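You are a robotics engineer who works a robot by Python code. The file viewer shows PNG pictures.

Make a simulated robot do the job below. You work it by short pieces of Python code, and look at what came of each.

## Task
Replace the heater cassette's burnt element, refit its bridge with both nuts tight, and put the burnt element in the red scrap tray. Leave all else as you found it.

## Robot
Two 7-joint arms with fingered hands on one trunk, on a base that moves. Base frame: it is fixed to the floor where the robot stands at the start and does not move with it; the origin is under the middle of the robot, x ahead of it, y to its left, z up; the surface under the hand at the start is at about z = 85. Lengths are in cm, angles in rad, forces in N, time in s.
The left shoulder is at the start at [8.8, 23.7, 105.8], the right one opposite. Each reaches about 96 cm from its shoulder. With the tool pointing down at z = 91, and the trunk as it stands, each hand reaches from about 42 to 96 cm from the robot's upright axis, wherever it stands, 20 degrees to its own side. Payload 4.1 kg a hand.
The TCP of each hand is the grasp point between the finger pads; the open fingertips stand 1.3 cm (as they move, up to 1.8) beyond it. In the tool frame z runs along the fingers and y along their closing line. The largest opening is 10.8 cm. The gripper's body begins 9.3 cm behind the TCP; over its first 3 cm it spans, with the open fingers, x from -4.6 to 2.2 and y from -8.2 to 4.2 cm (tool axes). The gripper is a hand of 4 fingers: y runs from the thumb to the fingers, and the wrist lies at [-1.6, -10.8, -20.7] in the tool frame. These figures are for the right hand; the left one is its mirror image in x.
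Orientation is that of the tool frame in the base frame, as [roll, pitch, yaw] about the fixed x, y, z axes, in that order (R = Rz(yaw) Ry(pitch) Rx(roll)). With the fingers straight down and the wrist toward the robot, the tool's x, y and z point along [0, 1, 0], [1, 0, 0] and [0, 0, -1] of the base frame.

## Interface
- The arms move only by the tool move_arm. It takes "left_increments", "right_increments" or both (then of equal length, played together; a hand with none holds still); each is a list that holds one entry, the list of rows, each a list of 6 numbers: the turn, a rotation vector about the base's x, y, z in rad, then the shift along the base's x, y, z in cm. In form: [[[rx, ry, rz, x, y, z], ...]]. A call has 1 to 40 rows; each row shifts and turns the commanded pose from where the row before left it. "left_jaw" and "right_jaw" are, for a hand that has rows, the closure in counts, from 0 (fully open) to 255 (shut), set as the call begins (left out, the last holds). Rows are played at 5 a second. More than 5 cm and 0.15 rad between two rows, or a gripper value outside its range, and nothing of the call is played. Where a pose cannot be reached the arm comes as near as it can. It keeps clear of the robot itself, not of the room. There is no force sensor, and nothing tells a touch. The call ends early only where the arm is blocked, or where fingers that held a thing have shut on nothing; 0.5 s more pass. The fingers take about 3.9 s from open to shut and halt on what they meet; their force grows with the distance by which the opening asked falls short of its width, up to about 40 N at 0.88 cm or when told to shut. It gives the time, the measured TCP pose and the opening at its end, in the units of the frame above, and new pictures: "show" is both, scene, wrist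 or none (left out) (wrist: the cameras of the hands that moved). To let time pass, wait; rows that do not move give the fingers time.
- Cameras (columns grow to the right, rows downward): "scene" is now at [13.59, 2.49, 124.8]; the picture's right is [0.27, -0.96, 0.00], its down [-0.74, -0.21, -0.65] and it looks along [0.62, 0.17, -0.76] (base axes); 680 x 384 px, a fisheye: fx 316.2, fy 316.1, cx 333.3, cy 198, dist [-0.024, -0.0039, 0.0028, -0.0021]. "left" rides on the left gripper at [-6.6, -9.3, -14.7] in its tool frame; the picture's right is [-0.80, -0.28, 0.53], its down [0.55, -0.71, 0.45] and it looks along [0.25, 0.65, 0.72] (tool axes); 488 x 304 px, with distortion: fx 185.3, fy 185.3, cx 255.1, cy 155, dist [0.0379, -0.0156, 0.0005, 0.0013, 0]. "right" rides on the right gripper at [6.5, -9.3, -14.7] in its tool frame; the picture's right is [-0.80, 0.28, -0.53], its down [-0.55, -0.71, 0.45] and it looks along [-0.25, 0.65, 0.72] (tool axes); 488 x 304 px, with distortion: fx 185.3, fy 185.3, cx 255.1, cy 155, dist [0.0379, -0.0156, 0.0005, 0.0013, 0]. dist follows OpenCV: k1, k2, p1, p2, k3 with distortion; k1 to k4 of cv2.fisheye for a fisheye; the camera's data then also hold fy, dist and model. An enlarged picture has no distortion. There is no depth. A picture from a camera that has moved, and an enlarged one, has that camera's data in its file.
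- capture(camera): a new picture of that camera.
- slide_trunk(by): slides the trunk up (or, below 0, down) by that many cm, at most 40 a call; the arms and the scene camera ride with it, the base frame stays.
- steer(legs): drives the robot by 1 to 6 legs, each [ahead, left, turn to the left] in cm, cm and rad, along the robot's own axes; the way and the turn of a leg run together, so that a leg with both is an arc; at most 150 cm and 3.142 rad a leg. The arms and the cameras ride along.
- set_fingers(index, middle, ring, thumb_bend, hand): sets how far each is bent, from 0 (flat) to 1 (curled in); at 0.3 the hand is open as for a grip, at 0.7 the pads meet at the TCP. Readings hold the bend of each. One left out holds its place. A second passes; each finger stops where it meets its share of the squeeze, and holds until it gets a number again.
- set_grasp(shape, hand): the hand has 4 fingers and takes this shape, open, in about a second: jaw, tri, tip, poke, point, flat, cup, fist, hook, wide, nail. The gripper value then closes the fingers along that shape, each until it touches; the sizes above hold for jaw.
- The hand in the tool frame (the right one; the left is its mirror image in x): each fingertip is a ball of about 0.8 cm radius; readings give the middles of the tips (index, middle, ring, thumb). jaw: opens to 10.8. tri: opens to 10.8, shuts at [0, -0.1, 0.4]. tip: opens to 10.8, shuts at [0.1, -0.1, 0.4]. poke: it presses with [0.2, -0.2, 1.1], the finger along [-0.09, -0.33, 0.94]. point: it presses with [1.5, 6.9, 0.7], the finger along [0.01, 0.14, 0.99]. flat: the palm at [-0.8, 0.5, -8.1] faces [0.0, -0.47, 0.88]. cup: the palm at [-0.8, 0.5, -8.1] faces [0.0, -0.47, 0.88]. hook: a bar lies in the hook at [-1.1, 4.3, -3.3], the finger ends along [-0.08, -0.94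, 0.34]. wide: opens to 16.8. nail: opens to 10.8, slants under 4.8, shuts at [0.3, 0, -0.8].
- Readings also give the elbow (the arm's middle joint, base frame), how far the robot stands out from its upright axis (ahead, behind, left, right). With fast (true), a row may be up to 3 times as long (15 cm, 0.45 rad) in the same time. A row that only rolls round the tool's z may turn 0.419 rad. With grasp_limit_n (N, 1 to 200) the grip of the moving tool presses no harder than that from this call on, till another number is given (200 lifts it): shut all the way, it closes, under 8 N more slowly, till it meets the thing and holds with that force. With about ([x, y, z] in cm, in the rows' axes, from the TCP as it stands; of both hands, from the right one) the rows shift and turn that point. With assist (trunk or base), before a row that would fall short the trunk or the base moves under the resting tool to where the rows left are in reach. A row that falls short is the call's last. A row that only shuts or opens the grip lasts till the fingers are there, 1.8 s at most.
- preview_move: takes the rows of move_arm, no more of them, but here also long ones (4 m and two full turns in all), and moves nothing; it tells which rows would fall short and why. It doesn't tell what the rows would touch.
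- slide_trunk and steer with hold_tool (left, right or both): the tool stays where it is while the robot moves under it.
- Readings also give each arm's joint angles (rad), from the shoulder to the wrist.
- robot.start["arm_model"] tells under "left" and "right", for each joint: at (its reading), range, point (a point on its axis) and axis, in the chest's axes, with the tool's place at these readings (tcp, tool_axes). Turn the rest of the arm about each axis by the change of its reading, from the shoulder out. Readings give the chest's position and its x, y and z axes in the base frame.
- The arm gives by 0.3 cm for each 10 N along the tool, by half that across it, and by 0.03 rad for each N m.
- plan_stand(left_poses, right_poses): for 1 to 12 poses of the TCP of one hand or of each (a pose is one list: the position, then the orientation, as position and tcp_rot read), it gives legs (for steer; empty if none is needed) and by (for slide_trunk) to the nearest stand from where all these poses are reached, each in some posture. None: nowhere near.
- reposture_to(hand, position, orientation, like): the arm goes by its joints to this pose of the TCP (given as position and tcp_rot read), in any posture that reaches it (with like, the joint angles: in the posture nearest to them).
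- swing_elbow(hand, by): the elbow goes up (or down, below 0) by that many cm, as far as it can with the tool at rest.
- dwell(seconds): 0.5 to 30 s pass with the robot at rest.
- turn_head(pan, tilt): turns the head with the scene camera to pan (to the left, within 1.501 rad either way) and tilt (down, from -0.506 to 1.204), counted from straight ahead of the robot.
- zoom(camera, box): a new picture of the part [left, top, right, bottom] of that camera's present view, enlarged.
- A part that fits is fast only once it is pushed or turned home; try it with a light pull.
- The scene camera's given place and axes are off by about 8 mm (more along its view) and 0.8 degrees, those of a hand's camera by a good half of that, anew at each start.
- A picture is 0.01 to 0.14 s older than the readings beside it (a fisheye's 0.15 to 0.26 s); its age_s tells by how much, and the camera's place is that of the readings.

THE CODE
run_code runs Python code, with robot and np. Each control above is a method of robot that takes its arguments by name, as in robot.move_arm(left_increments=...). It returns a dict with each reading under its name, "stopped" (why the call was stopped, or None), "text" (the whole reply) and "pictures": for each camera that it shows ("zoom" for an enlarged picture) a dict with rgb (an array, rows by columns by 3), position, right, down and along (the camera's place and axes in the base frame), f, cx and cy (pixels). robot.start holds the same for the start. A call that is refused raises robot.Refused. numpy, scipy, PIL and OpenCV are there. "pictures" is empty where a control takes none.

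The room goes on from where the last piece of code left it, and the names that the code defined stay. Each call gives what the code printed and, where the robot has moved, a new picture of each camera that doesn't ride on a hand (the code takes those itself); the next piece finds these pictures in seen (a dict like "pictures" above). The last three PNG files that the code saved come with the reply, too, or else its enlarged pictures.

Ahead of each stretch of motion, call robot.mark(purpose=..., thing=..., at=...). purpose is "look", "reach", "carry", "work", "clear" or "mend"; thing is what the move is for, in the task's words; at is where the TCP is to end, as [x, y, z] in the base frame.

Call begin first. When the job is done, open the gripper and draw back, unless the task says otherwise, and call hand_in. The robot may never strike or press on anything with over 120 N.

Request:
begin()

```text
The code runs in /workdir/runs/start0.
time_s: 0.0
left_position: [52.75, 43.18, 113.4]
left_tcp_rot: [-3.142, 0.003, 1.572]
left_opening: 10.72
left_shape: jaw
left_bend: [0.3, 0.3, 0.3, 0.3]
left_fingertips: [[-0.82, 6.08, 0.34], [0.97, 6.22, 0.47], [2.76, 6.23, 0.0], [0.69, -6.1, 0.25]]
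left_joint angles: [0.939, 1.602, -0.157, 2.068, 1.6, -1.672, 0.752]
left_elbow: [19.33, 60.04, 113.16]
right_position: [62.16, 2.86, 118.56]
right_tcp_rot: [-3.139, 0.001, 1.571]
right_opening: 10.79
right_shape: jaw
right_bend: [0.3, 0.3, 0.3, 0.3]
right_fingertips: [[0.87, 6.07, 0.47], [-0.99, 6.23, 0.4], [-2.75, 6.17, 0.03], [-0.7, -6.1, 0.16]]
right_joint angles: [1.983, 0.648, -1.019, 1.255, -1.792, 1.745, -2.142]
right_elbow: [42.03, -28.26, 126.65]
trunk travel left (down, up): [-55.7, 38.3]
robot x, y, heading: [0.01, 0.27, 0.002]
stands out: [70.4, 28.9, 67.5, 36.0]
chest position: [0.48, 0.19, 104.98]
chest axes: [[1.0, 0.0, -0.0038], [0.0, 1.0, -0.0018], [0.0038, 0.0018, 1.0]]
head pan, tilt: [0.272, 0.866]
at 0 s; pictures: scene
```

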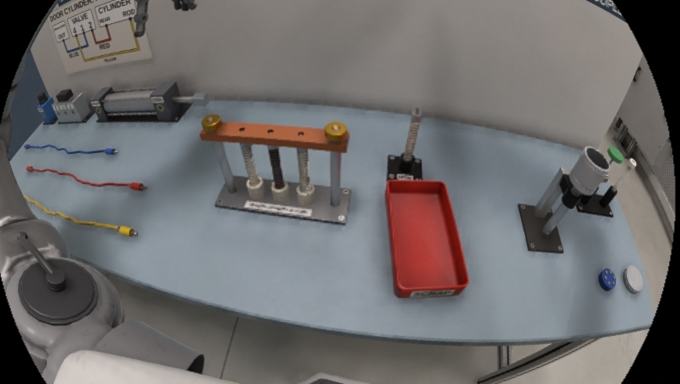

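```python
import cv2, json
from PIL import Image
print({k:v for k,v in robot.start.items() if k not in('pictures','text')})
p=robot.start['pictures']['scene']; print({k:v for k,v in p.items() if k!='rgb'})
z1=robot.zoom(camera='scene',box=[185,100,365,235])
z2=robot.zoom(camera='scene',box=[360,95,480,200])
z3=robot.zoom(camera='scene',box=[360,165,490,310])
for z in (z1,z2,z3):
    q=z['pictures']['zoom']; print(q['rgb'].shape,{k:v for k,v in q.items() if k!='rgb'})
print(z1['text'])
```

```text
{'stopped': None, 'time_s': 0.0, 'left_position': [52.75, 43.18, 113.4], 'left_tcp_rot': [-3.142, 0.003, 1.572], 'left_opening': 10.72, 'left_shape': 'jaw', 'left_bend': [0.3, 0.3, 0.3, 0.3], 'left_fingertips': [[-0.82, 6.08, 0.34], [0.97, 6.22, 0.47], [2.76, 6.23, 0.0], [0.69, -6.1, 0.25]], 'left_joint angles': [0.939, 1.602, -0.157, 2.068, 1.6, -1.672, 0.752], 'left_elbow': [19.33, 60.04, 113.16], 'right_position': [62.16, 2.86, 118.56], 'right_tcp_rot': [-3.139, 0.001, 1.571], 'right_opening': 10.79, 'right_shape': 'jaw', 'right_bend': [0.3, 0.3, 0.3, 0.3], 'right_fingertips': [[0.87, 6.07, 0.47], [-0.99, 6.23, 0.4], [-2.75, 6.17, 0.03], [-0.7, -6.1, 0.16]], 'right_joint angles': [1.983, 0.648, -1.019, 1.255, -1.792, 1.745, -2.142], 'right_elbow': [42.03, -28.26, 126.65], 'trunk travel left (down, up)': [-55.7, 38.3], 'robot x, y, heading': [0.01, 0.27, 0.002], 'stands out': [70.4, 28.9, 67.5, 36.0], 'chest position': [0.48, 0.19, 104.98], 'chest axes': [[1.0, 0.0, -0.0038], [0.0, 1.0, -0.0018], [0.0038, 0.0018, 1.0]], 'head pan, tilt': [0.272, 0.866], 'arm_model': {'left': {'at': [0.93811, 1.60256, -0.15656, 2.06804, 1.60099, -1.67237, 0.75206], 'range': [[-1.15192, 2.96706], [-0.40143, 2.56563], [-2.56563, 2.56563], [0.03491, 2.51327], [-2.86234, 2.86234], [-2.00713, 2.00713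], [-3.00197, 3.00197]], 'point': [[6.6, 16.38, 0.08], [8.35, 23.47, 0.95], [10.8, 34.58, 2.54], [18.73, 59.72, 8.33], [25.83, 54.83, 15.21], [40.95, 44.3, 29.59], [44.29, 44.31, 25.21]], 'axis': [[0.0011, -0.9548, -0.2972], [0.5884, -0.2397, 0.7723], [-0.2132, -0.9672, -0.1378], [0.6787, -0.0451, -0.733], [-0.516, 0.681, -0.5197], [-0.5429, -0.7292, -0.4166], [-0.6069, -0.0022, 0.7948]], 'slides': [False, False, False, False, False, False, False], 'tcp': [51.9, 42.73, 8.95], 'tool_axes': [[-0.0002, 1.0, 0.0027], [1.0, 0.0001, 0.0063], [0.0063, 0.0027, -1.0]]}, 'right': {'at': [1.98322, 0.64804, -1.0184, 1.25559, -1.7928, 1.74481, -2.14222], 'range': [[-1.15192, 2.96706], [-0.40143, 2.56563], [-2.56563, 2.56563], [0.03491, 2.51327], [-2.86234, 2.86234], [-2.00713, 2.00713], [-3.00197, 3.00197]], 'point': [[6.6, -16.75, 0.03], [8.58, -23.22, 2.93], [18.45, -25.69, 8.26], [41.66, -28.5, 21.75], [47.55, -21.32, 27.7], [50.33, 0.78, 34.78], [53.67, 0.79, 30.4]], 'axis': [[-0.0011, -0.9559, 0.2938], [0.4042, -0.2692, -0.8742], [0.8594, -0.2153, 0.4637], [-0.5084, -0.2634, 0.8199], [0.3182, 0.8273, 0.463], [-0.6686, 0.5421, -0.509], [0.6068, 0.0022, -0.7948]], 'slides': [False, False, False, False, False, False, False], 'tcp': [61.28, 2.46, 14.15], 'tool_axes': [[-0.0002, 1.0, 0.0026], [1.0, 0.0002, 0.0063], [0.0063, 0.0026, -1.0]]}}}
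{'position': array([ 13.59,   2.49, 124.8 ]), 'right': array([ 2.695e-01, -9.630e-01,  7.000e-04]), 'down': array([-0.7355, -0.2063, -0.6453]), 'along': array([ 0.6216,  0.1734, -0.7639]), 'f': 316.2, 'cx': 333.3, 'cy': 198.0, 'fy': 316.1, 'dist': array([-0.024 , -0.0039,  0.0028, -0.0021]), 'model': 'fisheye', 'age_s': 0.233}
(680, 680, 3) {'position': array([ 13.59,   2.49, 124.8 ]), 'right': array([ 2.695e-01, -9.630e-01,  7.000e-04]), 'down': array([-0.7355, -0.2063, -0.6453]), 'along': array([ 0.6216,  0.1734, -0.7639]), 'f': 1071.1, 'cx': 568.4, 'cy': 459.3, 'age_s': 0.233}
(680, 680, 3) {'position': array([ 13.59,   2.49, 124.8 ]), 'right': array([ 2.695e-01, -9.630e-01,  7.000e-04]), 'down': array([-0.7355, -0.2063, -0.6453]), 'along': array([ 0.6216,  0.1734, -0.7639]), 'f': 1538.9, 'cx': -130.1, 'cy': 619.0, 'age_s': 0.233}
(680, 680, 3) {'position': array([ 13.59,   2.49, 124.8 ]), 'right': array([ 2.695e-01, -9.630e-01,  7.000e-04]), 'down': array([-0.7355, -0.2063, -0.6453]), 'along': array([ 0.6216,  0.1734, -0.7639]), 'f': 1292.1, 'cx': -86.1, 'cy': 148.8, 'age_s': 0.233}
3.39 times; it has an f, cx and cy of its own
at 0 s; pictures: 002_zoom.png, 003_zoom.png, 004_zoom.png
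```

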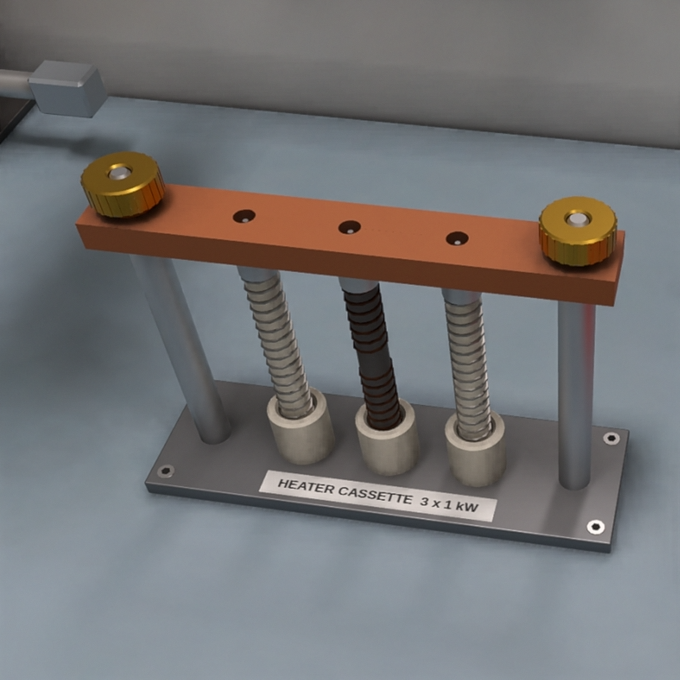

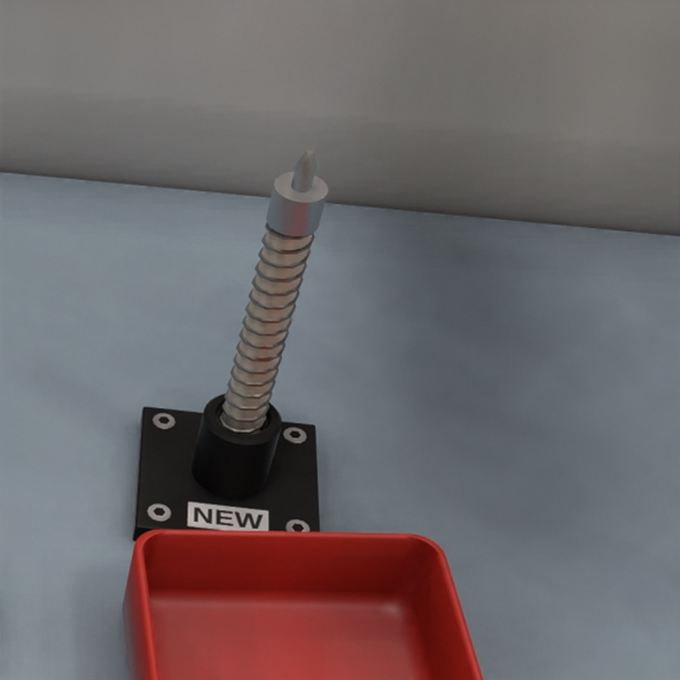

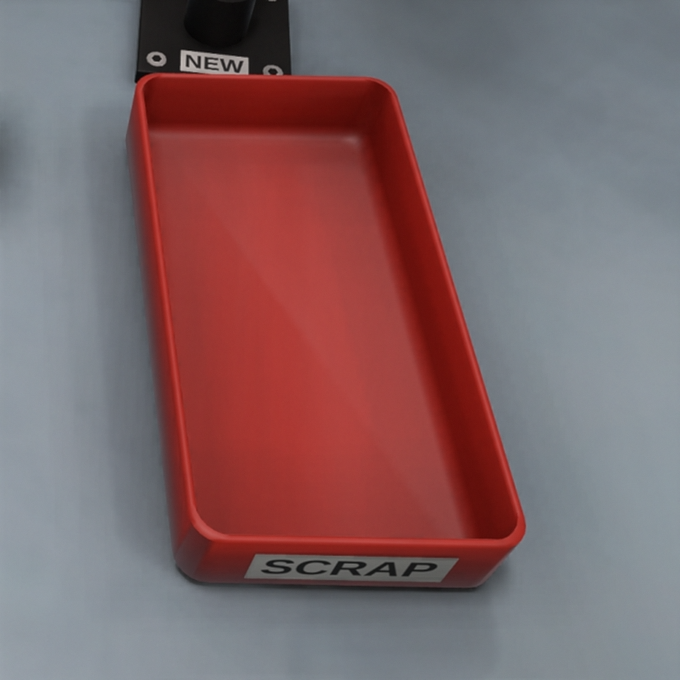

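```python
P={}
P['z1']=z1['pictures']['zoom'];P['z2']=z2['pictures']['zoom'];P['z3']=z3['pictures']['zoom']
for c in ('left','right'):
    r=robot.capture(camera=c); q=r['pictures'][c]; P[c+'0']=q
    print({k:v for k,v in q.items() if k!='rgb'})
    Image.fromarray(q['rgb']).resize((976,608),Image.LANCZOS).save(c+'0.png')
```

```text
{'position': array([ 43.41,  36.51, 128.14]), 'right': array([-0.2831, -0.7981, -0.5319]), 'down': array([-0.7068,  0.5485, -0.4468]), 'along': array([ 0.6484,  0.2494, -0.7194]), 'f': 185.3, 'cx': 255.1, 'cy': 155.0, 'fy': 185.3, 'dist': array([ 0.0379, -0.0156,  0.0005,  0.0013,  0.    ]), 'model': 'radial', 'age_s': 0.14}
{'position': array([ 52.92,   9.41, 133.27]), 'right': array([ 0.2855, -0.797 ,  0.5321]), 'down': array([-0.7052, -0.5507, -0.4466]), 'along': array([ 0.649 , -0.2477, -0.7193]), 'f': 185.3, 'cx': 255.1, 'cy': 155.0, 'fy': 185.3, 'dist': array([ 0.0379, -0.0156,  0.0005,  0.0013,  0.    ]), 'model': 'radial', 'age_s': 0.11}
at 0 s; pictures: left0.png, right0.png
```

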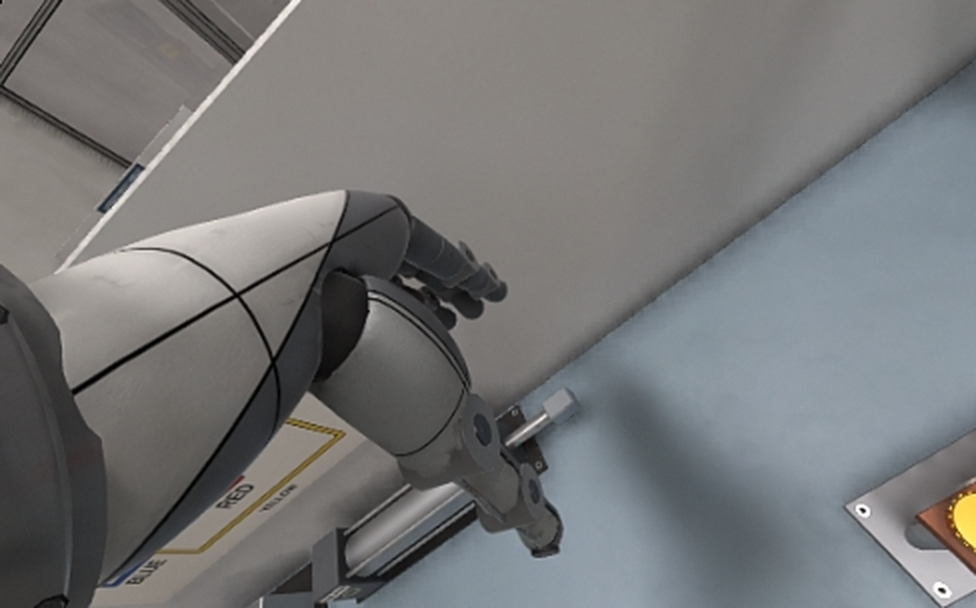

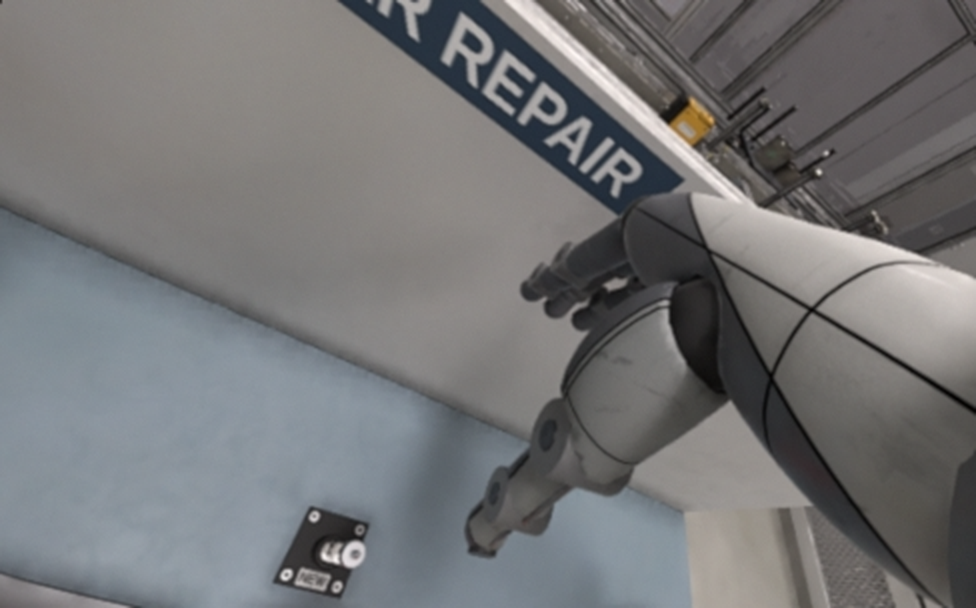

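```python
from scipy.spatial.transform import Rotation as Rot
np.set_printoptions(precision=3,suppress=True,linewidth=150)
def ray(q,u,v):
    if 'dist' in q and q.get('model')=='fisheye':
        K=np.array([[q['f'],0,q['cx']],[0,q['fy'],q['cy']],[0,0,1.]])
        x,y=cv2.fisheye.undistortPoints(np.array([[[u,v]]],float),K,np.array(q['dist'],float))[0,0]
    elif 'dist' in q:
        K=np.array([[q['f'],0,q['cx']],[0,q['fy'],q['cy']],[0,0,1.]])
        x,y=cv2.undistortPointsIter(np.array([[[u,v]]],float),K,np.array(q['dist'],float),None,None,(3,100,1e-9))[0,0]
    else:
        x=(u-q['cx'])/q['f'];y=(v-q['cy'])/q['f']
    d=x*np.array(q['right'])+y*np.array(q['down'])+np.array(q['along'])
    return np.array(q['position'],float),d/np.linalg.norm(d)
def atz(q,u,v,z):
    o,d=ray(q,u,v); return o+d*(z-o[2])/d[2]
def proj(q,X):
    X=np.atleast_2d(np.array(X,float))-q['position']
    c=np.stack([X@q['right'],X@q['down'],X@q['along']],1)
    if 'dist' in q:
        K=np.array([[q['f'],0,q['cx']],[0,q['fy'],q['cy']],[0,0,1.]])
        if q.get('model')=='fisheye':
            return cv2.fisheye.projectPoints(c[:,None,:],np.zeros(3),np.zeros(3),K,np.array(q['dist'],float))[0][:,0]
        return cv2.projectPoints(c,np.zeros(3),np.zeros(3),K,np.array(q['dist'],float))[0][:,0]
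    return np.stack([q['cx']+q['f']*c[:,0]/c[:,2],q['cy']+q['f']*c[:,1]/c[:,2]],1)
def tri(*obs):
    A=np.zeros((3,3));b=np.zeros(3);rs=[]
    for q,u,v in obs:
        o,d=ray(q,u,v);M=np.eye(3)-np.outer(d,d);A+=M;b+=M@o;rs.append((o,M))
    X=np.linalg.solve(A,b)
    return X,np.array([np.linalg.norm(M@(X-o)) for o,M in rs])
def Z(cam,box,name=None):
    q=robot.zoom(camera=cam,box=[int(round(b)) for b in box])['pictures']['zoom']
    if name:P[name]=q
    return q
q=P['z1']
for n,(u,v) in dict(sFL=(166,470),sFR=(596,526),sBR=(611,438),cFL=(146,484),cFR=(611,545),cBR=(629,430)).items(): print(n,atz(q,u,v,85.8))
q=P['z2']
for n,(u,v) in dict(BL=(164,420),BR=(295,435),FL=(159,512),FR=(297,527)).items(): print(n,atz(q,u,v,85.6))
Z('left',[408,224,488,304],'l0z');Z('right',[125,235,195,304],'r0z');
```

```text
sFL [39.553 29.471 85.8  ]
sFR [41.855  9.074 85.8  ]
sBR [47.185  9.718 85.8  ]
cFL [38.538 29.944 85.8  ]
cFR [41.015  8.162 85.8  ]
cBR [47.926  9.    85.8  ]
BL [57.854  3.414 85.6  ]
BR [58.353 -1.39  85.6  ]
FL [53.034  2.863 85.6  ]
FR [53.614 -1.918 85.6  ]
at 0 s; pictures: 007_zoom.png, 008_zoom.png
```

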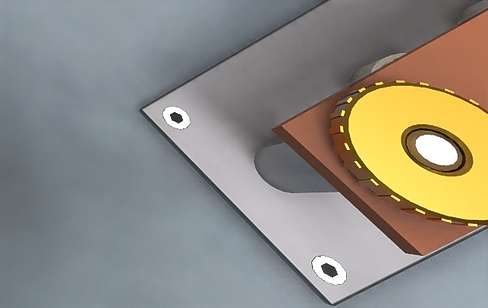

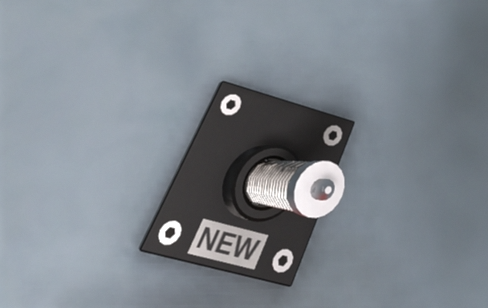

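```python
print('screw FL',tri((P['z1'],166,470),(P['l0z'],329,270)))
print('corner FL',tri((P['z1'],146,484),(P['l0z'],332,304)))
print('stud L',tri((P['z1'],120,173),(P['l0z'],437,150)))
print('bridge FL top',tri((P['z1'],77,222),(P['l0z'],424,254)))
for a,b in [((164,420),(231,104)),((295,435),(333,135)),((159,512),(170,232)),((297,527),(283,260)),((310,151),(328,190)),((301,187),(319,189))]:
    print(tri((P['z2'],*a),(P['r0z'],*b)))
Z('scene',[185,100,245,160],'nl');Z('scene',[306,102,366,162],'nr');Z('scene',[230,115,325,210],'mid');
```

```text
screw FL (array([38.869, 29.646, 86.141]), array([0.614, 0.614]))
corner FL (array([38.032, 30.282, 85.905]), array([0.602, 0.602]))
stud L (array([ 41.791,  28.444, 100.751]), array([0.528, 0.528]))
bridge FL top (array([40.167, 29.878, 99.391]), array([0.575, 0.575]))
(array([57.348,  3.845, 85.946]), array([0.447, 0.447]))
(array([57.858, -0.952, 85.908]), array([0.411, 0.411]))
(array([52.53 ,  3.321, 85.988]), array([0.469, 0.469]))
(array([53.038, -1.447, 86.03 ]), array([0.424, 0.424]))
(array([55.072,  1.135, 99.155]), array([0.426, 0.426]))
(array([55.077,  1.142, 97.929]), array([0.433, 0.433]))
at 0 s; pictures: 009_zoom.png, 010_zoom.png, 011_zoom.png
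```

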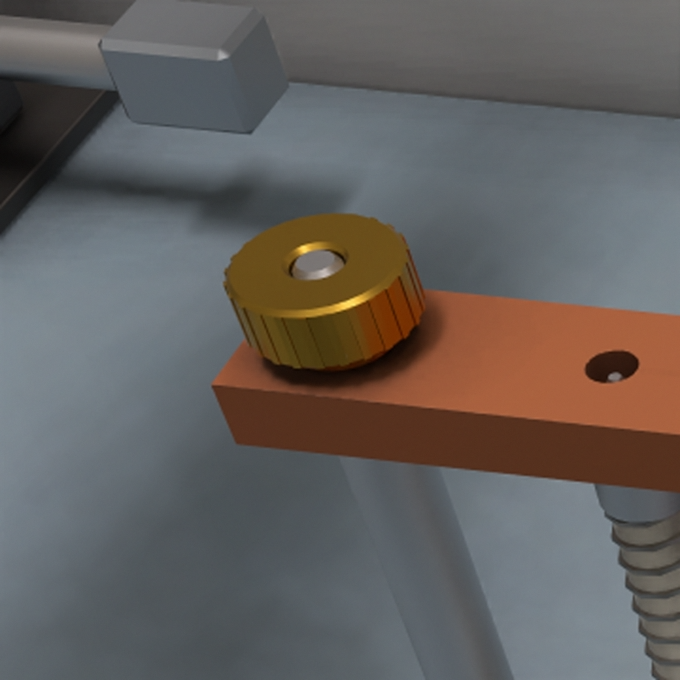

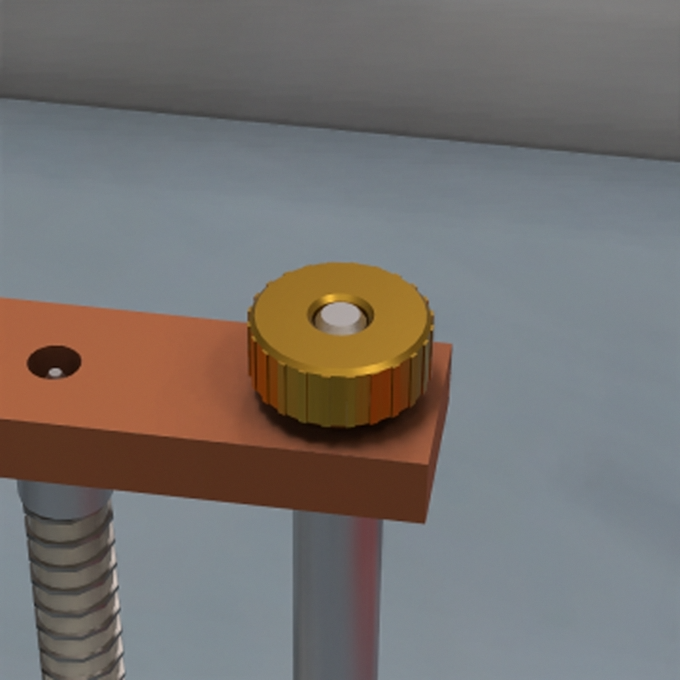

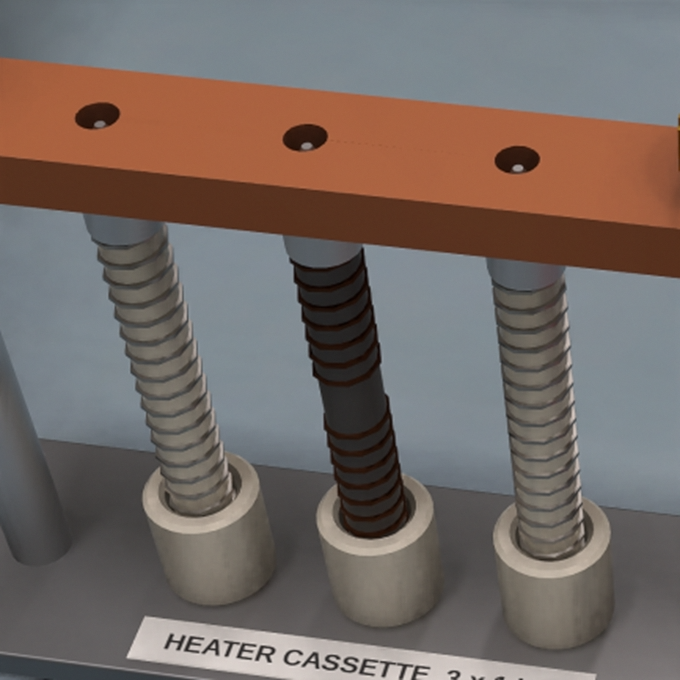

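```python
S=robot.start
def Rtool(yaw,):
    # yaw=0: fingers down, wrist toward robot
    return Rot.from_euler('z',yaw)*Rot.from_matrix(np.array([[0,1,0],[1,0,0],[0,0,-1.]]).T)
q=P['z1']
print(atz(q,120,173,100.8),atz(q,578,218,100.8))
sc=robot.start['pictures']['scene']
for u,v in [(230,101),(350,108),(500,128),(150,284),(240,314),(400,337),(640,330)]: print(atz(sc,u,v,85))
for u,v in [(137,80),(395,80),(525,535),(195,540)]: print('tray',atz(P['z3'],u,v,88))
p0=np.array(S['right_position']);tg=np.array([43.9,10.5,101.3])
rows=[[0,0,0,*(tg-p0)]]+[[0,0,0.3,0,0,0]]*15
r=robot.preview_move(right_increments=[rows]);print(r)
rows=[[0,0,0,*(tg-p0)]]+[[0,0,-0.3,0,0,0]]*15
r=robot.preview_move(right_increments=[rows]);print(r)
```

```text
[ 42.2    28.112 100.8  ] [ 44.233  10.687 100.8  ]
[69.271 44.51  85.   ]
[72.639 15.067 85.   ]
[ 77.728 -20.826  85.   ]
[21.824 33.87  85.   ]
[22.991 18.079 85.   ]
[25.798 -3.009 85.   ]
[ 30.647 -51.149  85.   ]
tray [49.274  3.404 88.   ]
tray [51.996 -6.299 88.   ]
tray [ 33.952 -10.735  88.   ]
tray [31.145 -1.292 88.   ]
{'stopped': None, 'text': 'right hand would fall short: row 6, 7, 8, 9, 10, 11, 12, 13, 14, 15, 16 (row 6: joint 7 at its end (1 is at the shoulder); short by 0.0 cm and 0.087 rad; another posture of the arm reaches the last pose; with assist the robot looks for a place from which the rows are in reach)\nright fingertips at the last pose, as now bent (base frame): [[43.4, 4.2, 101.0], [41.5, 4.5, 101.0], [39.7, 4.9, 101.4], [44.4, 16.5, 101.2]]', 'right hand would fall short': 'row 6, 7, 8, 9, 10, 11, 12, 13, 14, 15, 16 (row 6: joint 7 at its end (1 is at the shoulder); short by 0.0 cm and 0.087 rad; another posture of the arm reaches the last pose; with assist the robot looks for a place from which the rows are in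 reach)', 'right fingertips at the last pose, as now bent (base frame)': [[43.4, 4.2, 101.0], [41.5, 4.5, 101.0], [39.7, 4.9, 101.4], [44.4, 16.5, 101.2]], 'pictures': {}}
{'stopped': None, 'text': 'every row is in reach\nright fingertips at the last pose, as now bent (base frame): [[41.6, 16.2, 101.0], [43.5, 16.7, 101.0], [45.2, 17.0, 101.4], [45.8, 4.6, 101.2]]', 'every row is in reach': '', 'right fingertips at the last pose, as now bent (base frame)': [[41.6, 16.2, 101.0], [43.5, 16.7, 101.0], [45.2, 17.0, 101.4], [45.8, 4.6, 101.2]], 'pictures': {}}
at 0 s; pictures: scene
```

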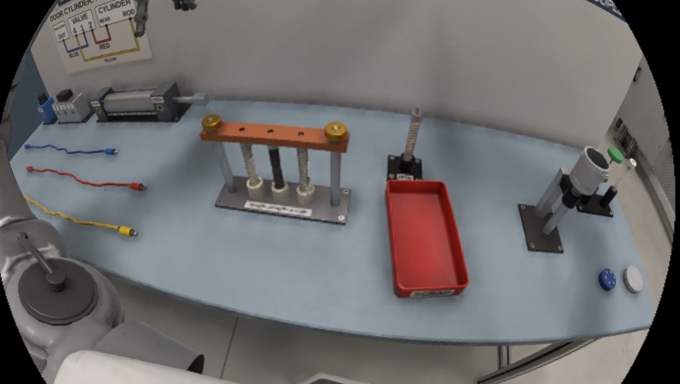

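```python
p0=np.array(S['left_position']);tg=np.array([41.9,28.4,101.3])
for s in (0.3,-0.3):
    rows=[[0,0,0,*(tg-p0)]]+[[0,0,s,0,0,0]]*20
    r=robot.preview_move(left_increments=[rows]);print(r['text'])
p0=np.array(S['right_position']);tg=np.array([43.9,10.5,101.3])
rows=[[0,0,0,*(tg-p0)]]+[[0,0,-0.3,0,0,0]]*22
r=robot.preview_move(right_increments=[rows]);print(r['text'])
AM=S['arm_model']
def fk(h,qj,chest=None):
    m=AM[h];T=np.eye(4);pts=[]
    for i in range(7):
        a=np.array(m['axis'][i]);p=np.array(m['point'][i])
        pts.append((T@np.r_[p,1])[:3])
        R=Rot.from_rotvec(a/np.linalg.norm(a)*(qj[i]-m['at'][i])).as_matrix()
        M=np.eye(4);M[:3,:3]=R;M[:3,3]=p-R@p;T=T@M
    tcp=(T@np.r_[m['tcp'],1])[:3];Rt=T[:3,:3]@np.array(m['tool_axes']).T
    c=np.array(S['chest position']) if chest is None else np.array(chest);A=np.array(S['chest axes']).T
    return c+A@tcp,A@Rt,c+np.array(pts)@A.T
from scipy.optimize import least_squares
def ik(h,pos,R,q0,chest=None):
    rg=np.array(AM[h]['range']);mid=rg.mean(1);w=(rg[:,1]-rg[:,0])/2
    def f(q):
        p,Rt,_=fk(h,q,chest)
        return np.r_[p-pos,30*Rot.from_matrix(Rt@R.as_matrix().T).as_rotvec(),0.3*(q-q0),0.15*((q-mid)/w)**5]
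    s=least_squares(f,np.clip(q0,rg[:,0]+1e-3,rg[:,1]-1e-3),bounds=(rg[:,0],rg[:,1]))
    return s.x,np.linalg.norm(s.fun[:6])
for h,tg,ys in (('right',[43.9,10.5,101.3],np.r_[0,.4,.8,1.2,np.arange(.8,-4.6,-.4)]),('left',[41.9,28.4,101.3],-np.r_[0,.4,.8,1.2,1.6,2.0,np.arange(1.6,-4.6,-.4)])):
    qq=np.array(AM[h]['at'])
    for y in ys:
        qq,e=ik(h,np.array(tg),Rtool(y),qq);_,_,pts=fk(h,qq)
        print(h,round(y,1),qq.round(2),round(e,2),pts[3].round(0),pts[5].round(0))
```

```text
left hand would fall short: row 1, 2, 3, 4, 5, 6, 7, 8, 9, 10, 11, 12, 13, 14, 15, 16, 17, 18, 19, 20, 21 (row 1: joint 4 at its end (1 is at the shoulder); short by 5.1 cm and 0.0 rad; another posture of the arm reaches the last pose; with assist the robot looks for a place from which the rows are in reach)
left fingertips at the last pose, as now bent (base frame): [[47.4, 25.7, 100.9], [48.0, 27.5, 100.9], [48.5, 29.2, 101.3], [36.1, 30.6, 101.2]]
left hand would fall short: row 1, 2, 3, 16, 17, 18, 19, 20, 21 (row 1: joint 4 at its end (1 is at the shoulder); short by 5.1 cm and 0.0 rad; another posture of the arm reaches the last pose; with assist the robot looks for a place from which the rows are in reach)
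left fingertips at the last pose, as now bent (base frame): [[47.9, 29.1, 100.9], [47.5, 30.9, 100.9], [47.0, 32.7, 101.3], [35.7, 27.2, 101.2]]
every row is in reach
right fingertips at the last pose, as now bent (base frame): [[49.9, 9.3, 101.0], [49.4, 7.5, 101.0], [48.8, 5.8, 101.4], [37.8, 11.6, 101.2]]
right 0.0 [ 1.94  0.48 -1.15  1.87 -1.77  1.76 -1.37] 0.01 [ 44. -22. 123.] [ 33.   9. 122.]
right 0.4 [ 1.87  0.58 -1.11  1.94 -1.78  1.54 -1.75] 0.0 [ 45. -27. 122.] [ 35.   5. 122.]
right 0.8 [ 1.76  0.64 -1.05  1.94 -1.72  1.34 -2.2 ] 0.0 [ 45. -30. 119.] [ 38.   2. 122.]
right 1.2 [ 1.63  0.64 -0.97  1.87 -1.58  1.24 -2.72] 0.0 [ 46. -32. 114.] [ 41.  -0. 122.]
right 0.8 [ 1.74  0.63 -1.02  1.94 -1.74  1.37 -2.21] 0.0 [ 45. -30. 118.] [ 38.   2. 122.]
right 0.4 [ 1.87  0.58 -1.1   1.94 -1.79  1.54 -1.75] 0.0 [ 45. -27. 122.] [ 35.   5. 122.]
right 0.0 [ 1.99  0.5  -1.21  1.87 -1.73  1.69 -1.36] 0.0 [ 43. -23. 125.] [ 33.   9. 122.]
right -0.4 [ 2.11  0.42 -1.34  1.74 -1.58  1.79 -1.03] 0.0 [ 41. -18. 128.] [ 33.  13. 122.]
right -0.8 [ 2.21  0.35 -1.49  1.59 -1.37  1.84 -0.75] 0.0 [ 40. -15. 130.] [ 35.  17. 122.]
right -1.2 [ 2.27  0.28 -1.63  1.44 -1.14  1.87 -0.51] 0.0 [ 38. -12. 131.] [ 38.  20. 122.]
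right -1.6 [ 2.3   0.24 -1.78  1.32 -0.89  1.89 -0.27] 0.0 [ 37. -10. 131.] [ 43.  21. 122.]
right -2.0 [ 2.3   0.23 -1.9   1.24 -0.64  1.89 -0.  ] 0.0 [ 38. -10. 130.] [ 47.  21. 122.]
right -2.4 [ 2.28  0.25 -1.98  1.22 -0.42  1.84  0.3 ] 0.0 [ 39. -11. 130.] [ 51.  19. 122.]
right -2.8 [ 2.25  0.31 -2.02  1.27 -0.25  1.71  0.61] 0.0 [ 39. -14. 130.] [ 54.  16. 122.]
right -3.2 [ 2.24  0.41 -2.05  1.38 -0.11  1.51  0.9 ] 0.0 [ 40. -17. 130.] [ 55.  11. 122.]
right -3.6 [ 2.25  0.52 -2.08  1.53 -0.02  1.25  1.17] 0.0 [ 39. -21. 132.] [ 54.   7. 122.]
right -4.0 [ 2.29  0.62 -2.11  1.7   0.04  0.96  1.43] 0.0 [ 38. -25. 134.] [ 52.   3. 122.]
right -4.4 [ 2.37  0.69 -2.17  1.87  0.09  0.65  1.7 ] 0.0 [ 35. -27. 136.] [ 49.   1. 122.]
left -0.0 [ 0.85  1.25 -0.01  2.51  1.6  -1.97  1.23] 5.25 [ 27.  57. 103.] [ 37.  32. 125.]
left -0.4 [-0.96  1.93  1.4   2.51  1.69 -1.04  0.77] 1.24 [ 10.  59. 120.] [ 34.  35. 123.]
left -0.8 [-0.89  1.91  1.32  2.44  1.97 -0.95  0.22] 0.0 [  9.  59. 119.] [ 36.  37. 122.]
left -1.2 [-0.86  1.98  1.28  2.28  2.33 -1.   -0.39] 0.01 [ 11.  59. 121.] [ 39.  39. 122.]
left -1.6 [-0.89  2.09  1.26  2.11  2.59 -1.16 -0.9 ] 0.0 [ 15.  57. 123.] [ 44.  39. 122.]
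left -2.0 [-0.93  2.21  1.27  1.97  2.72 -1.36 -1.31] 0.0 [ 19.  55. 124.] [ 48.  38. 122.]
left -1.6 [-0.82  2.09  1.2   2.11  2.6  -1.15 -0.91] 0.0 [ 15.  57. 123.] [ 44.  39. 122.]
left -1.2 [-0.74  1.98  1.16  2.28  2.34 -0.99 -0.4 ] 0.01 [ 11.  59. 121.] [ 40.  39. 122.]
left -0.8 [-0.69  1.91  1.14  2.44  1.98 -0.95  0.22] 0.01 [  9.  59. 119.] [ 36.  37. 122.]
left -0.4 [-1.08  1.93  1.51  2.51  1.68 -1.05  0.77] 1.22 [ 10.  59. 120.] [ 34.  35. 123.]
left -0.0 [-1.1   2.03  1.56  2.51  1.56 -1.27  1.25] 3.06 [ 13.  58. 121.] [ 34.  31. 124.]
left 0.4 [-1.06  2.17  1.57  2.51  1.56 -1.54  1.73] 3.38 [ 18.  56. 123.] [ 35.  26. 124.]
left 0.8 [-1.02  2.3   1.55  2.51  1.67 -1.76  2.19] 2.1 [ 21.  53. 125.] [ 36.  22. 123.]
left 1.2 [-0.86  2.4   1.39  2.49  1.85 -1.83  2.62] 0.01 [ 23.  50. 128.] [ 36.  19. 122.]
left 1.6 [-0.76  2.51  1.25  2.36  2.08 -1.84  2.92] 0.0 [ 24.  46. 131.] [ 41.  18. 122.]
left 2.0 [-0.58  2.57  0.98  2.2   2.29 -1.77  3.  ] 3.18 [ 22.  44. 134.] [ 45.  21. 123.]
left 2.4 [-0.46  2.57  0.73  2.06  2.47 -1.73  3.  ] 8.51 [ 20.  44. 135.] [ 48.  28. 124.]
left 2.8 [-0.4   2.57  0.48  1.94  2.66 -1.68  3.  ] 13.82 [ 19.  44. 135.] [ 50.  36. 123.]
left 3.2 [-0.37  2.57  0.24  1.87  2.86 -1.6   3.  ] 18.75 [ 18.  45. 135.] [ 49.  44. 120.]
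left 3.6 [-0.38  2.57  0.09  1.84  2.86 -1.55  3.  ] 24.79 [ 18.  45. 135.] [ 48.  50. 118.]
left 4.0 [-0.3   2.57 -0.13  1.88  2.86 -1.47  3.  ] 32.44 [ 17.  46. 135.] [ 44.  54. 116.]
left 4.4 [ 0.54  2.57 -1.19  2.51  2.86 -0.8   3.  ] 40.21 [ -2.  48. 133.] [ 18.  53. 106.]
at 0 s; pictures: scene
```

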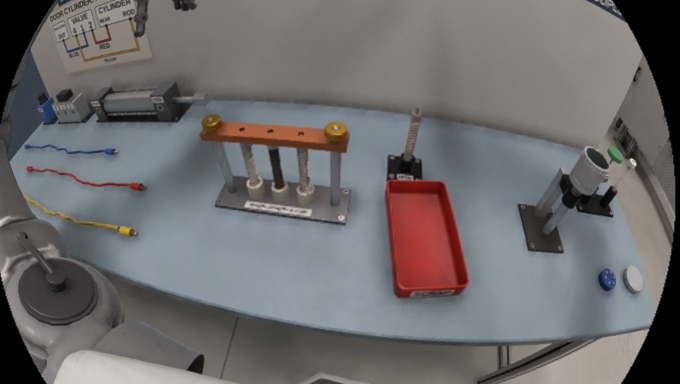

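```python
import re
def rng(h,tg):
    out=[]
    p0=np.array(S[h+'_position'])
    for s in (-0.3,0.3):
        rows=[[0,0,0,*(tg-p0)]]+[[0,0,s,0,0,0]]*18
        r=robot.preview_move(**{h+'_increments':[rows]})
        k=h+' hand would fall short'
        if k in r:
            m=re.search(r'\(row (\d+): ([^;(]*)',r[k]); out.append((round((int(m.group(1))-2)*s,1),m.group(2)))
        else: out.append((round(18*s,1),'ok'))
    return out
for dx,dy in [(-10,0),(-10,10),(-10,18),(-15,0),(-15,10),(-15,18),(-20,15)]:
    o=np.array([dx,dy,0])
    print(dx,dy,'L',rng('left',np.array([41.9,28.4,101.3])-o),'R',rng('right',np.array([43.9,10.5,101.3])-o))
```

```text
-10 0 L [(-4.2, 'joint 6, 7 at its end '), (2.4, 'joint 3, 7 at its end ')] R [(-1.8, "the arm would meet the robot's body"), (1.2, 'joint 7 at its end ')]
-10 10 L [(-4.2, 'joint 6, 7 at its end '), (2.1, 'the arm would meet the other arm')] R [(-5.4, 'ok'), (0.9, 'joint 7 at its end ')]
-10 18 L [(-3.0, 'the arm would meet the other arm'), (1.5, 'the arm would meet the other arm')] R [(-5.4, 'ok'), (0.9, 'joint 7 at its end ')]
-15 0 L [(-3.9, 'joint 6, 7 at its end '), (2.4, 'joint 3, 7 at its end ')] R [(-1.5, "the arm would meet the robot's body"), (0.9, 'joint 7 at its end ')]
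-15 10 L [(-3.6, 'the arm would meet the other arm'), (1.5, 'the arm would meet the other arm')] R [(-5.4, 'ok'), (0.9, 'joint 7 at its end ')]
-15 18 L [(-3.0, 'the arm would meet the other arm'), (0.9, 'the arm would meet the other arm')] R [(-5.4, 'ok'), (0.9, 'joint 7 at its end ')]
-20 15 L [(-3.0, 'the arm would meet the other arm'), (0.6, 'the arm would meet the other arm')] R [(-2.1, 'joint 3, 6 at its end '), (0.6, 'joint 7 at its end ')]
at 0 s; pictures: scene
```

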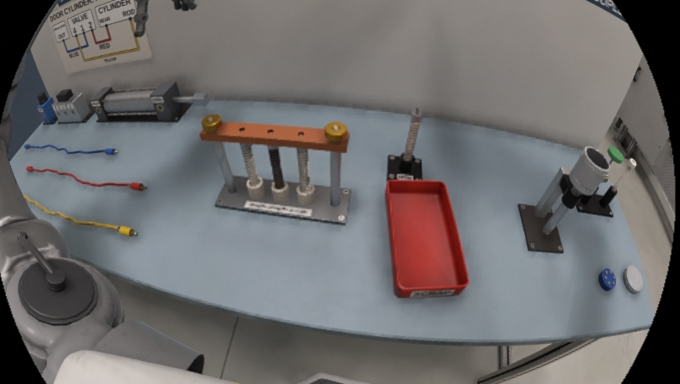

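```python
robot.mark(purpose='reach',thing='bridge nuts',at=[52.2,12.9,118.6])
r=robot.steer(legs=[[-10,10,0]]);print(r['text']);ST=dict(r)
q=r['pictures']['scene'];P['s1']=q
def Zat(cam,X,half,name=None,q=None):
    if q is None:q=robot.capture(camera=cam)['pictures'][cam]
    u,v=proj(q,X)[0];H,W=q['rgb'].shape[:2]
    u=np.clip(u,half,W-half);v=np.clip(v,half,H-half)
    return Z(cam,[u-half,v-half,u+half,v+half],name)
Zat('scene',[43,19.5,93],70,'z1b');Zat('scene',[55,1,92],45,'z2b');
for c in ('right',):
    q=robot.capture(camera=c)['pictures'][c];P[c+'1']=q
Zat('right',[55,1,92],35,'r1z');
```

```text
time_s: 2.0
left_position: [42.72, 53.01, 113.34]
left_tcp_rot: [-3.14, 0.003, 1.572]
left_opening: 10.72
left_shape: jaw
left_bend: [0.3, 0.3, 0.3, 0.3]
left_fingertips: [[-0.82, 6.08, 0.34], [0.97, 6.22, 0.47], [2.76, 6.23, 0.0], [0.69, -6.1, 0.25]]
left_joint angles: [0.941, 1.6, -0.159, 2.066, 1.6, -1.674, 0.752]
left_elbow: [9.21, 69.86, 113.03]
right_position: [52.16, 12.74, 118.64]
right_tcp_rot: [-3.137, 0.001, 1.571]
right_opening: 10.79
right_shape: jaw
right_bend: [0.3, 0.3, 0.3, 0.3]
right_fingertips: [[0.87, 6.07, 0.47], [-0.99, 6.23, 0.4], [-2.75, 6.17, 0.03], [-0.7, -6.1, 0.16]]
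right_joint angles: [1.983, 0.649, -1.019, 1.255, -1.792, 1.745, -2.143]
right_elbow: [32.07, -18.43, 126.63]
trunk travel left (down, up): [-55.7, 38.3]
robot x, y, heading: [-10.38, 10.35, -0.001]
stands out: [70.4, 28.9, 67.4, 36.0]
chest position: [-9.67, 10.08, 104.94]
chest axes: [[1.0, 0.0001, -0.0042], [-0.0001, 1.0, -0.0014], [0.0042, 0.0014, 1.0]]
head pan, tilt: [0.272, 0.866]
at 2 s; pictures: scene, 050_zoom.png, 052_zoom.png, 055_zoom.png
```

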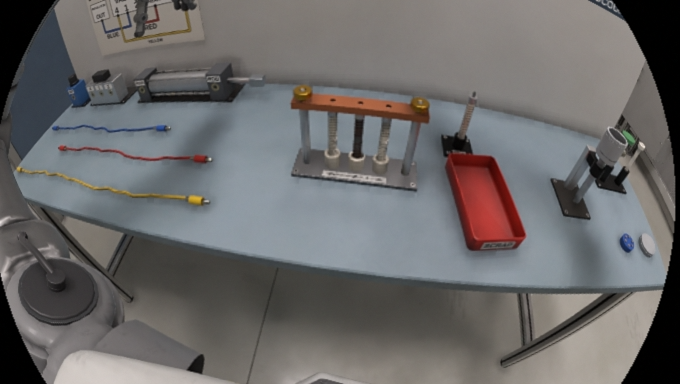

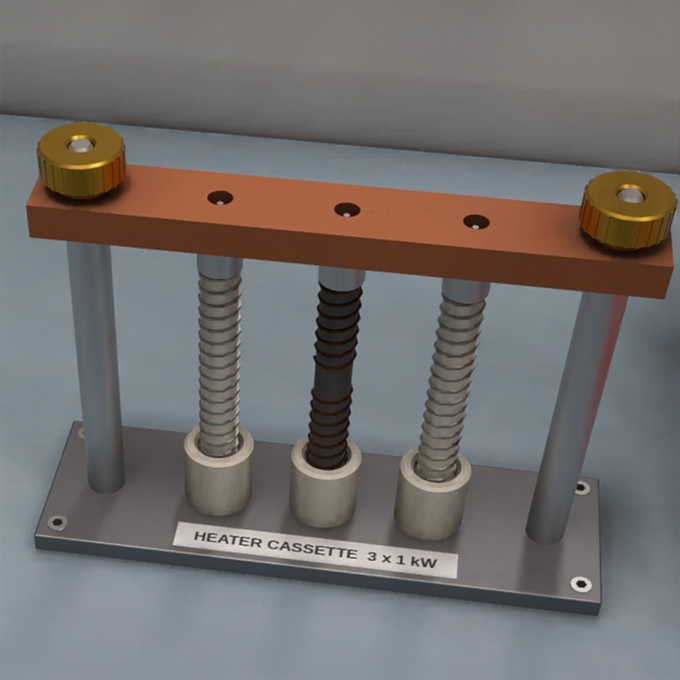

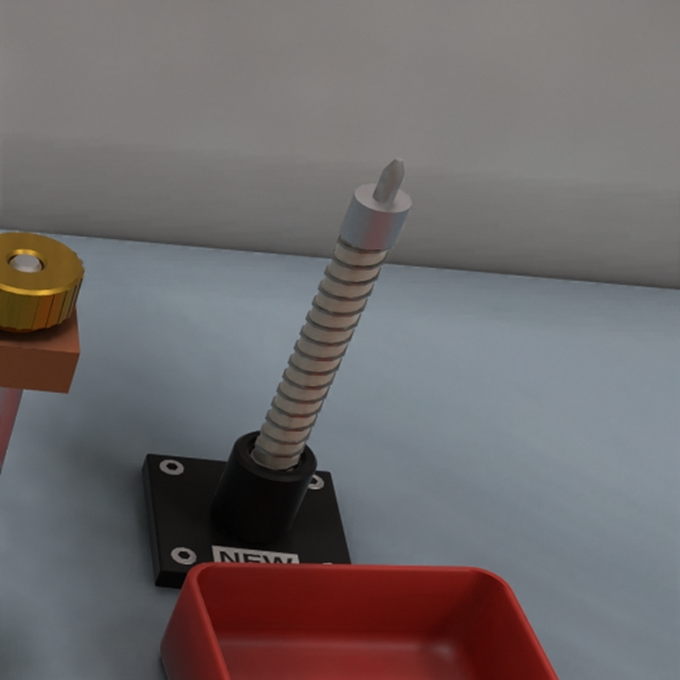

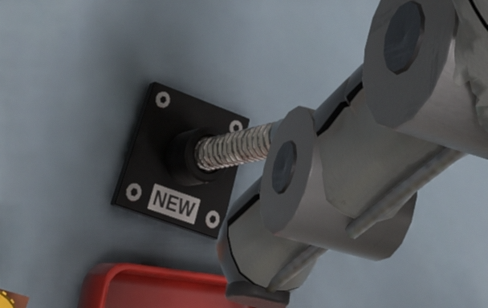

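```python
def ringc(q,u,v,r):
    g=cv2.cvtColor(q['rgb'],cv2.COLOR_RGB2GRAY).astype(np.float32)
    k=6;n=2*r+1
    pt=cv2.getRectSubPix(g,(n,n),(float(round(u)),float(round(v))))
    up=cv2.resize(pt,None,fx=k,fy=k,interpolation=cv2.INTER_CUBIC)
    bg=np.median(np.r_[pt[0],pt[-1],pt[:,0],pt[:,-1]]);c=pt[r//3:-r//3,r//3:-r//3];hi=np.percentile(c,93)
    m=(up>(bg+hi)/2).astype(np.uint8)
    cs,_=cv2.findContours(m,cv2.RETR_EXTERNAL,cv2.CHAIN_APPROX_NONE)
    for c in cs:
        if cv2.pointPolygonTest(c,(n*k/2,n*k/2),False)>0 and len(c)>20:
            (x,y),ax,_=cv2.fitEllipse(c)
            uu,vv=round(u)-r+(x+.5)/k-.5,round(v)-r+(y+.5)/k-.5
            if np.hypot(uu-u,vv-v)<3: return uu,vv
    return u,v
OBS=[];PIC={}
def add(pic,cam,grp,d,ring=14):
    PIC[pic]=(cam,grp)
    global OBS
    OBS=[o for o in OBS if not(o[0]==pic and o[1] in d)]
    for n,(u,v) in d.items():
        if n[0] in 'sn' and n[1] in 'FB' and ring: u,v=ringc(P[pic],u,v,ring)
        OBS.append((pic,n,u,v))
add('z1','scene','s0',dict(sFL=(166,470),sFR=(596,526),sBR=(611,438),h0=(244,216),h1=(349.5,227),h2=(457,238.5)),12)
add('nl','scene','s0',dict(studL=(316,262),bFL=(213,384),bFLb=(236,443),h0=(612,366.5)))
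add('nr','scene','s0',dict(studR=(340.5,316),bFR=(431,464),bFRb=(426,523),bBR=(452,344),h2=(54,362)))
add('z2','scene','s0',dict(nBL=(164,420),nBR=(295,435),nFL=(159,512),ntip=(310,151)),16)
add('l0z','left','l0',dict(sFL=(329,270),sBL=(176,117),studL=(437,150),bFL=(424,254)),24)
add('r0z','right','r0',dict(nBL=(231,104),nBR=(333,135),nFL=(170,232),nFR=(283,260),ntip=(328,190)),15)
add('z1b','scene','s1',dict(sFL=(57,522),sFR=(581,583),h0=(220,197.5),h1=(347,209.5),h2=(476,222),studL=(80.5,144),studR=(630.5,194.5),bFL=(27,204),bFLb=(30,236),bFR=(672,266),bFRb=(665,298)),13)
add('z2b','scene','s1',dict(nBL=(171,466),nFL=(183,555),ntip=(398.5,159.5),studR=(26,262.5)),16)
add('r1z','right','r1',dict(nBL=(163,99),nFL=(133,192),nFR=(212,219)),12)
G0=dict(cx=43,cy=19.5,psi=.115,zp=85.8,a=2.7,b=10.3,L=8.8,zs=100.8,zb=99.3,d=4,w=1.5,l=10.2,t=1.2,nx=55.2,ny=1.2,npsi=.115,nz=85.8,na=2.4)
FREE={'ntip':[55.1,1.1,99.1]}
def model(g):
    def C(x,y,z):
        c,s=np.cos(g['psi']),np.sin(g['psi']);return np.array([g['cx']+c*x-s*y,g['cy']+s*x+c*y,z])
    def N(x,y,z):
        c,s=np.cos(g['npsi']),np.sin(g['npsi']);return np.array([g['nx']+c*x-s*y,g['ny']+s*x+c*y,z])
    M={}
    for a,sx in (('F',-1),('B',1)):
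        for b,sy in (('L',1),('R',-1)):
            M['s'+a+b]=C(sx*g['a'],sy*g['b'],g['zp']);M['n'+a+b]=N(sx*g['na'],sy*g['na'],g['nz'])
            M['b'+a+b]=C(sx*g['w'],sy*g['l'],g['zb']);M['b'+a+b+'b']=C(sx*g['w'],sy*g['l'],g['zb']-g['t'])
    M['studL']=C(0,g['L'],g['zs']);M['studR']=C(0,-g['L'],g['zs'])
    for i in range(3):M['h%d'%i]=C(0,(1-i)*g['d'],g['zb'])
    return M
def corr(q,e):
    R=np.stack([q['right'],q['down'],q['along']],1);R2=R@Rot.from_rotvec(e[:3]).as_matrix()
    o=dict(q);o['position']=np.array(q['position'])+R@e[3:];o['right'],o['down'],o['along']=R2.T;return o
CAMS=['scene','left','right'];KNOWN={}
def BA(verbose=True):
    global G,E,FREE,M,EG
    gk=list(G0);fk_=[k for k in FREE];gr=sorted({g for c,g in PIC.values()})
    x0=np.r_[[G0[k] for k in gk],np.ravel([FREE[k] for k in fk_]),np.zeros(18+6*len(gr))]
    def un(x):
        g=dict(zip(gk,x));i=len(gk);f={k:x[i+3*j:i+3*j+3] for j,k in enumerate(fk_)};i+=3*len(fk_)
        e={c:x[i+6*j:i+6*j+6] for j,c in enumerate(CAMS)};i+=18
        eg={c:x[i+6*j:i+6*j+6] for j,c in enumerate(gr)};return g,f,e,eg
    def res(x,raw=False):
        g,f,e,eg=un(x);M=model(g);M.update(f);r=[]
        Q={p:corr(P[p],e[c]+eg[gp]) for p,(c,gp) in PIC.items()}
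        for p,n,u,v in OBS:
            if n in KNOWN:
                X,sg=KNOWN[n];s=sg*Q[p]['f']/np.linalg.norm(X-Q[p]['position'])
            else: X=M[n];s=1.0 if n[0] in 'sn' else 1.5
            r.append((proj(Q[p],X)[0]-[u,v])/(1 if raw else s))
        if raw:return r
        r.append(e['scene']/[.009,.009,.009,.5,.5,.8])
        for c in CAMS[1:]:r.append(e[c]/[.005,.005,.005,.28,.28,.4])
        for c in gr:r.append(eg[c]/[.0012,.0012,.0012,.035,.035,.035])
        r.append([(g['zp']-85.8)/.5])
        for k in fk_:r.append((f[k]-FREE[k])/20)
        return np.concatenate(r)
    s=least_squares(res,x0,x_scale='jac',loss='soft_l1',f_scale=2);G,f,E,EG=un(s.x);FREE=f;M=model(G);M.update(f)
    sd=np.sqrt(np.diag(np.linalg.pinv(s.jac.T@s.jac)))
    if verbose:
        print({k:(round(G[k],3),round(sd[i],2)) for i,k in enumerate(gk)});print(f);print(E)
        print([(o[0],o[1],r.round(1)) for o,r in zip(OBS,res(s.x,True)) if np.linalg.norm(r)>2],s.cost)
np.set_printoptions(legacy='1.25')
BA()
```

```text
{'cx': (42.795, 0.25), 'cy': (20.002, 0.23), 'psi': (0.115, 0.0), 'zp': (86.507, 0.3), 'a': (2.686, 0.02), 'b': (10.094, 0.05), 'L': (8.704, 0.04), 'zs': (101.144, 0.27), 'zb': (99.692, 0.28), 'd': (4.153, 0.02), 'w': (1.464, 0.02), 'l': (10.294, 0.05), 't': (1.184, 0.02), 'nx': (55.014, 0.29), 'ny': (1.404, 0.24), 'npsi': (0.112, 0.0), 'nz': (86.359, 0.33), 'na': (2.389, 0.02)}
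{'ntip': array([54.959,  1.426, 99.471])}
{'scene': array([ 0.002,  0.006, -0.002, -1.005, -0.064, -0.132]), 'left': array([ 0.009,  0.   , -0.006,  0.126, -0.111,  0.128]), 'right': array([-0.002, -0.   , -0.006, -0.028,  0.127,  0.218])}
[('nr', 'bFR', array([-2.4, -0.6]))] 13.16649885642687
at 2 s; pictures: none, as the robot has not moved
```

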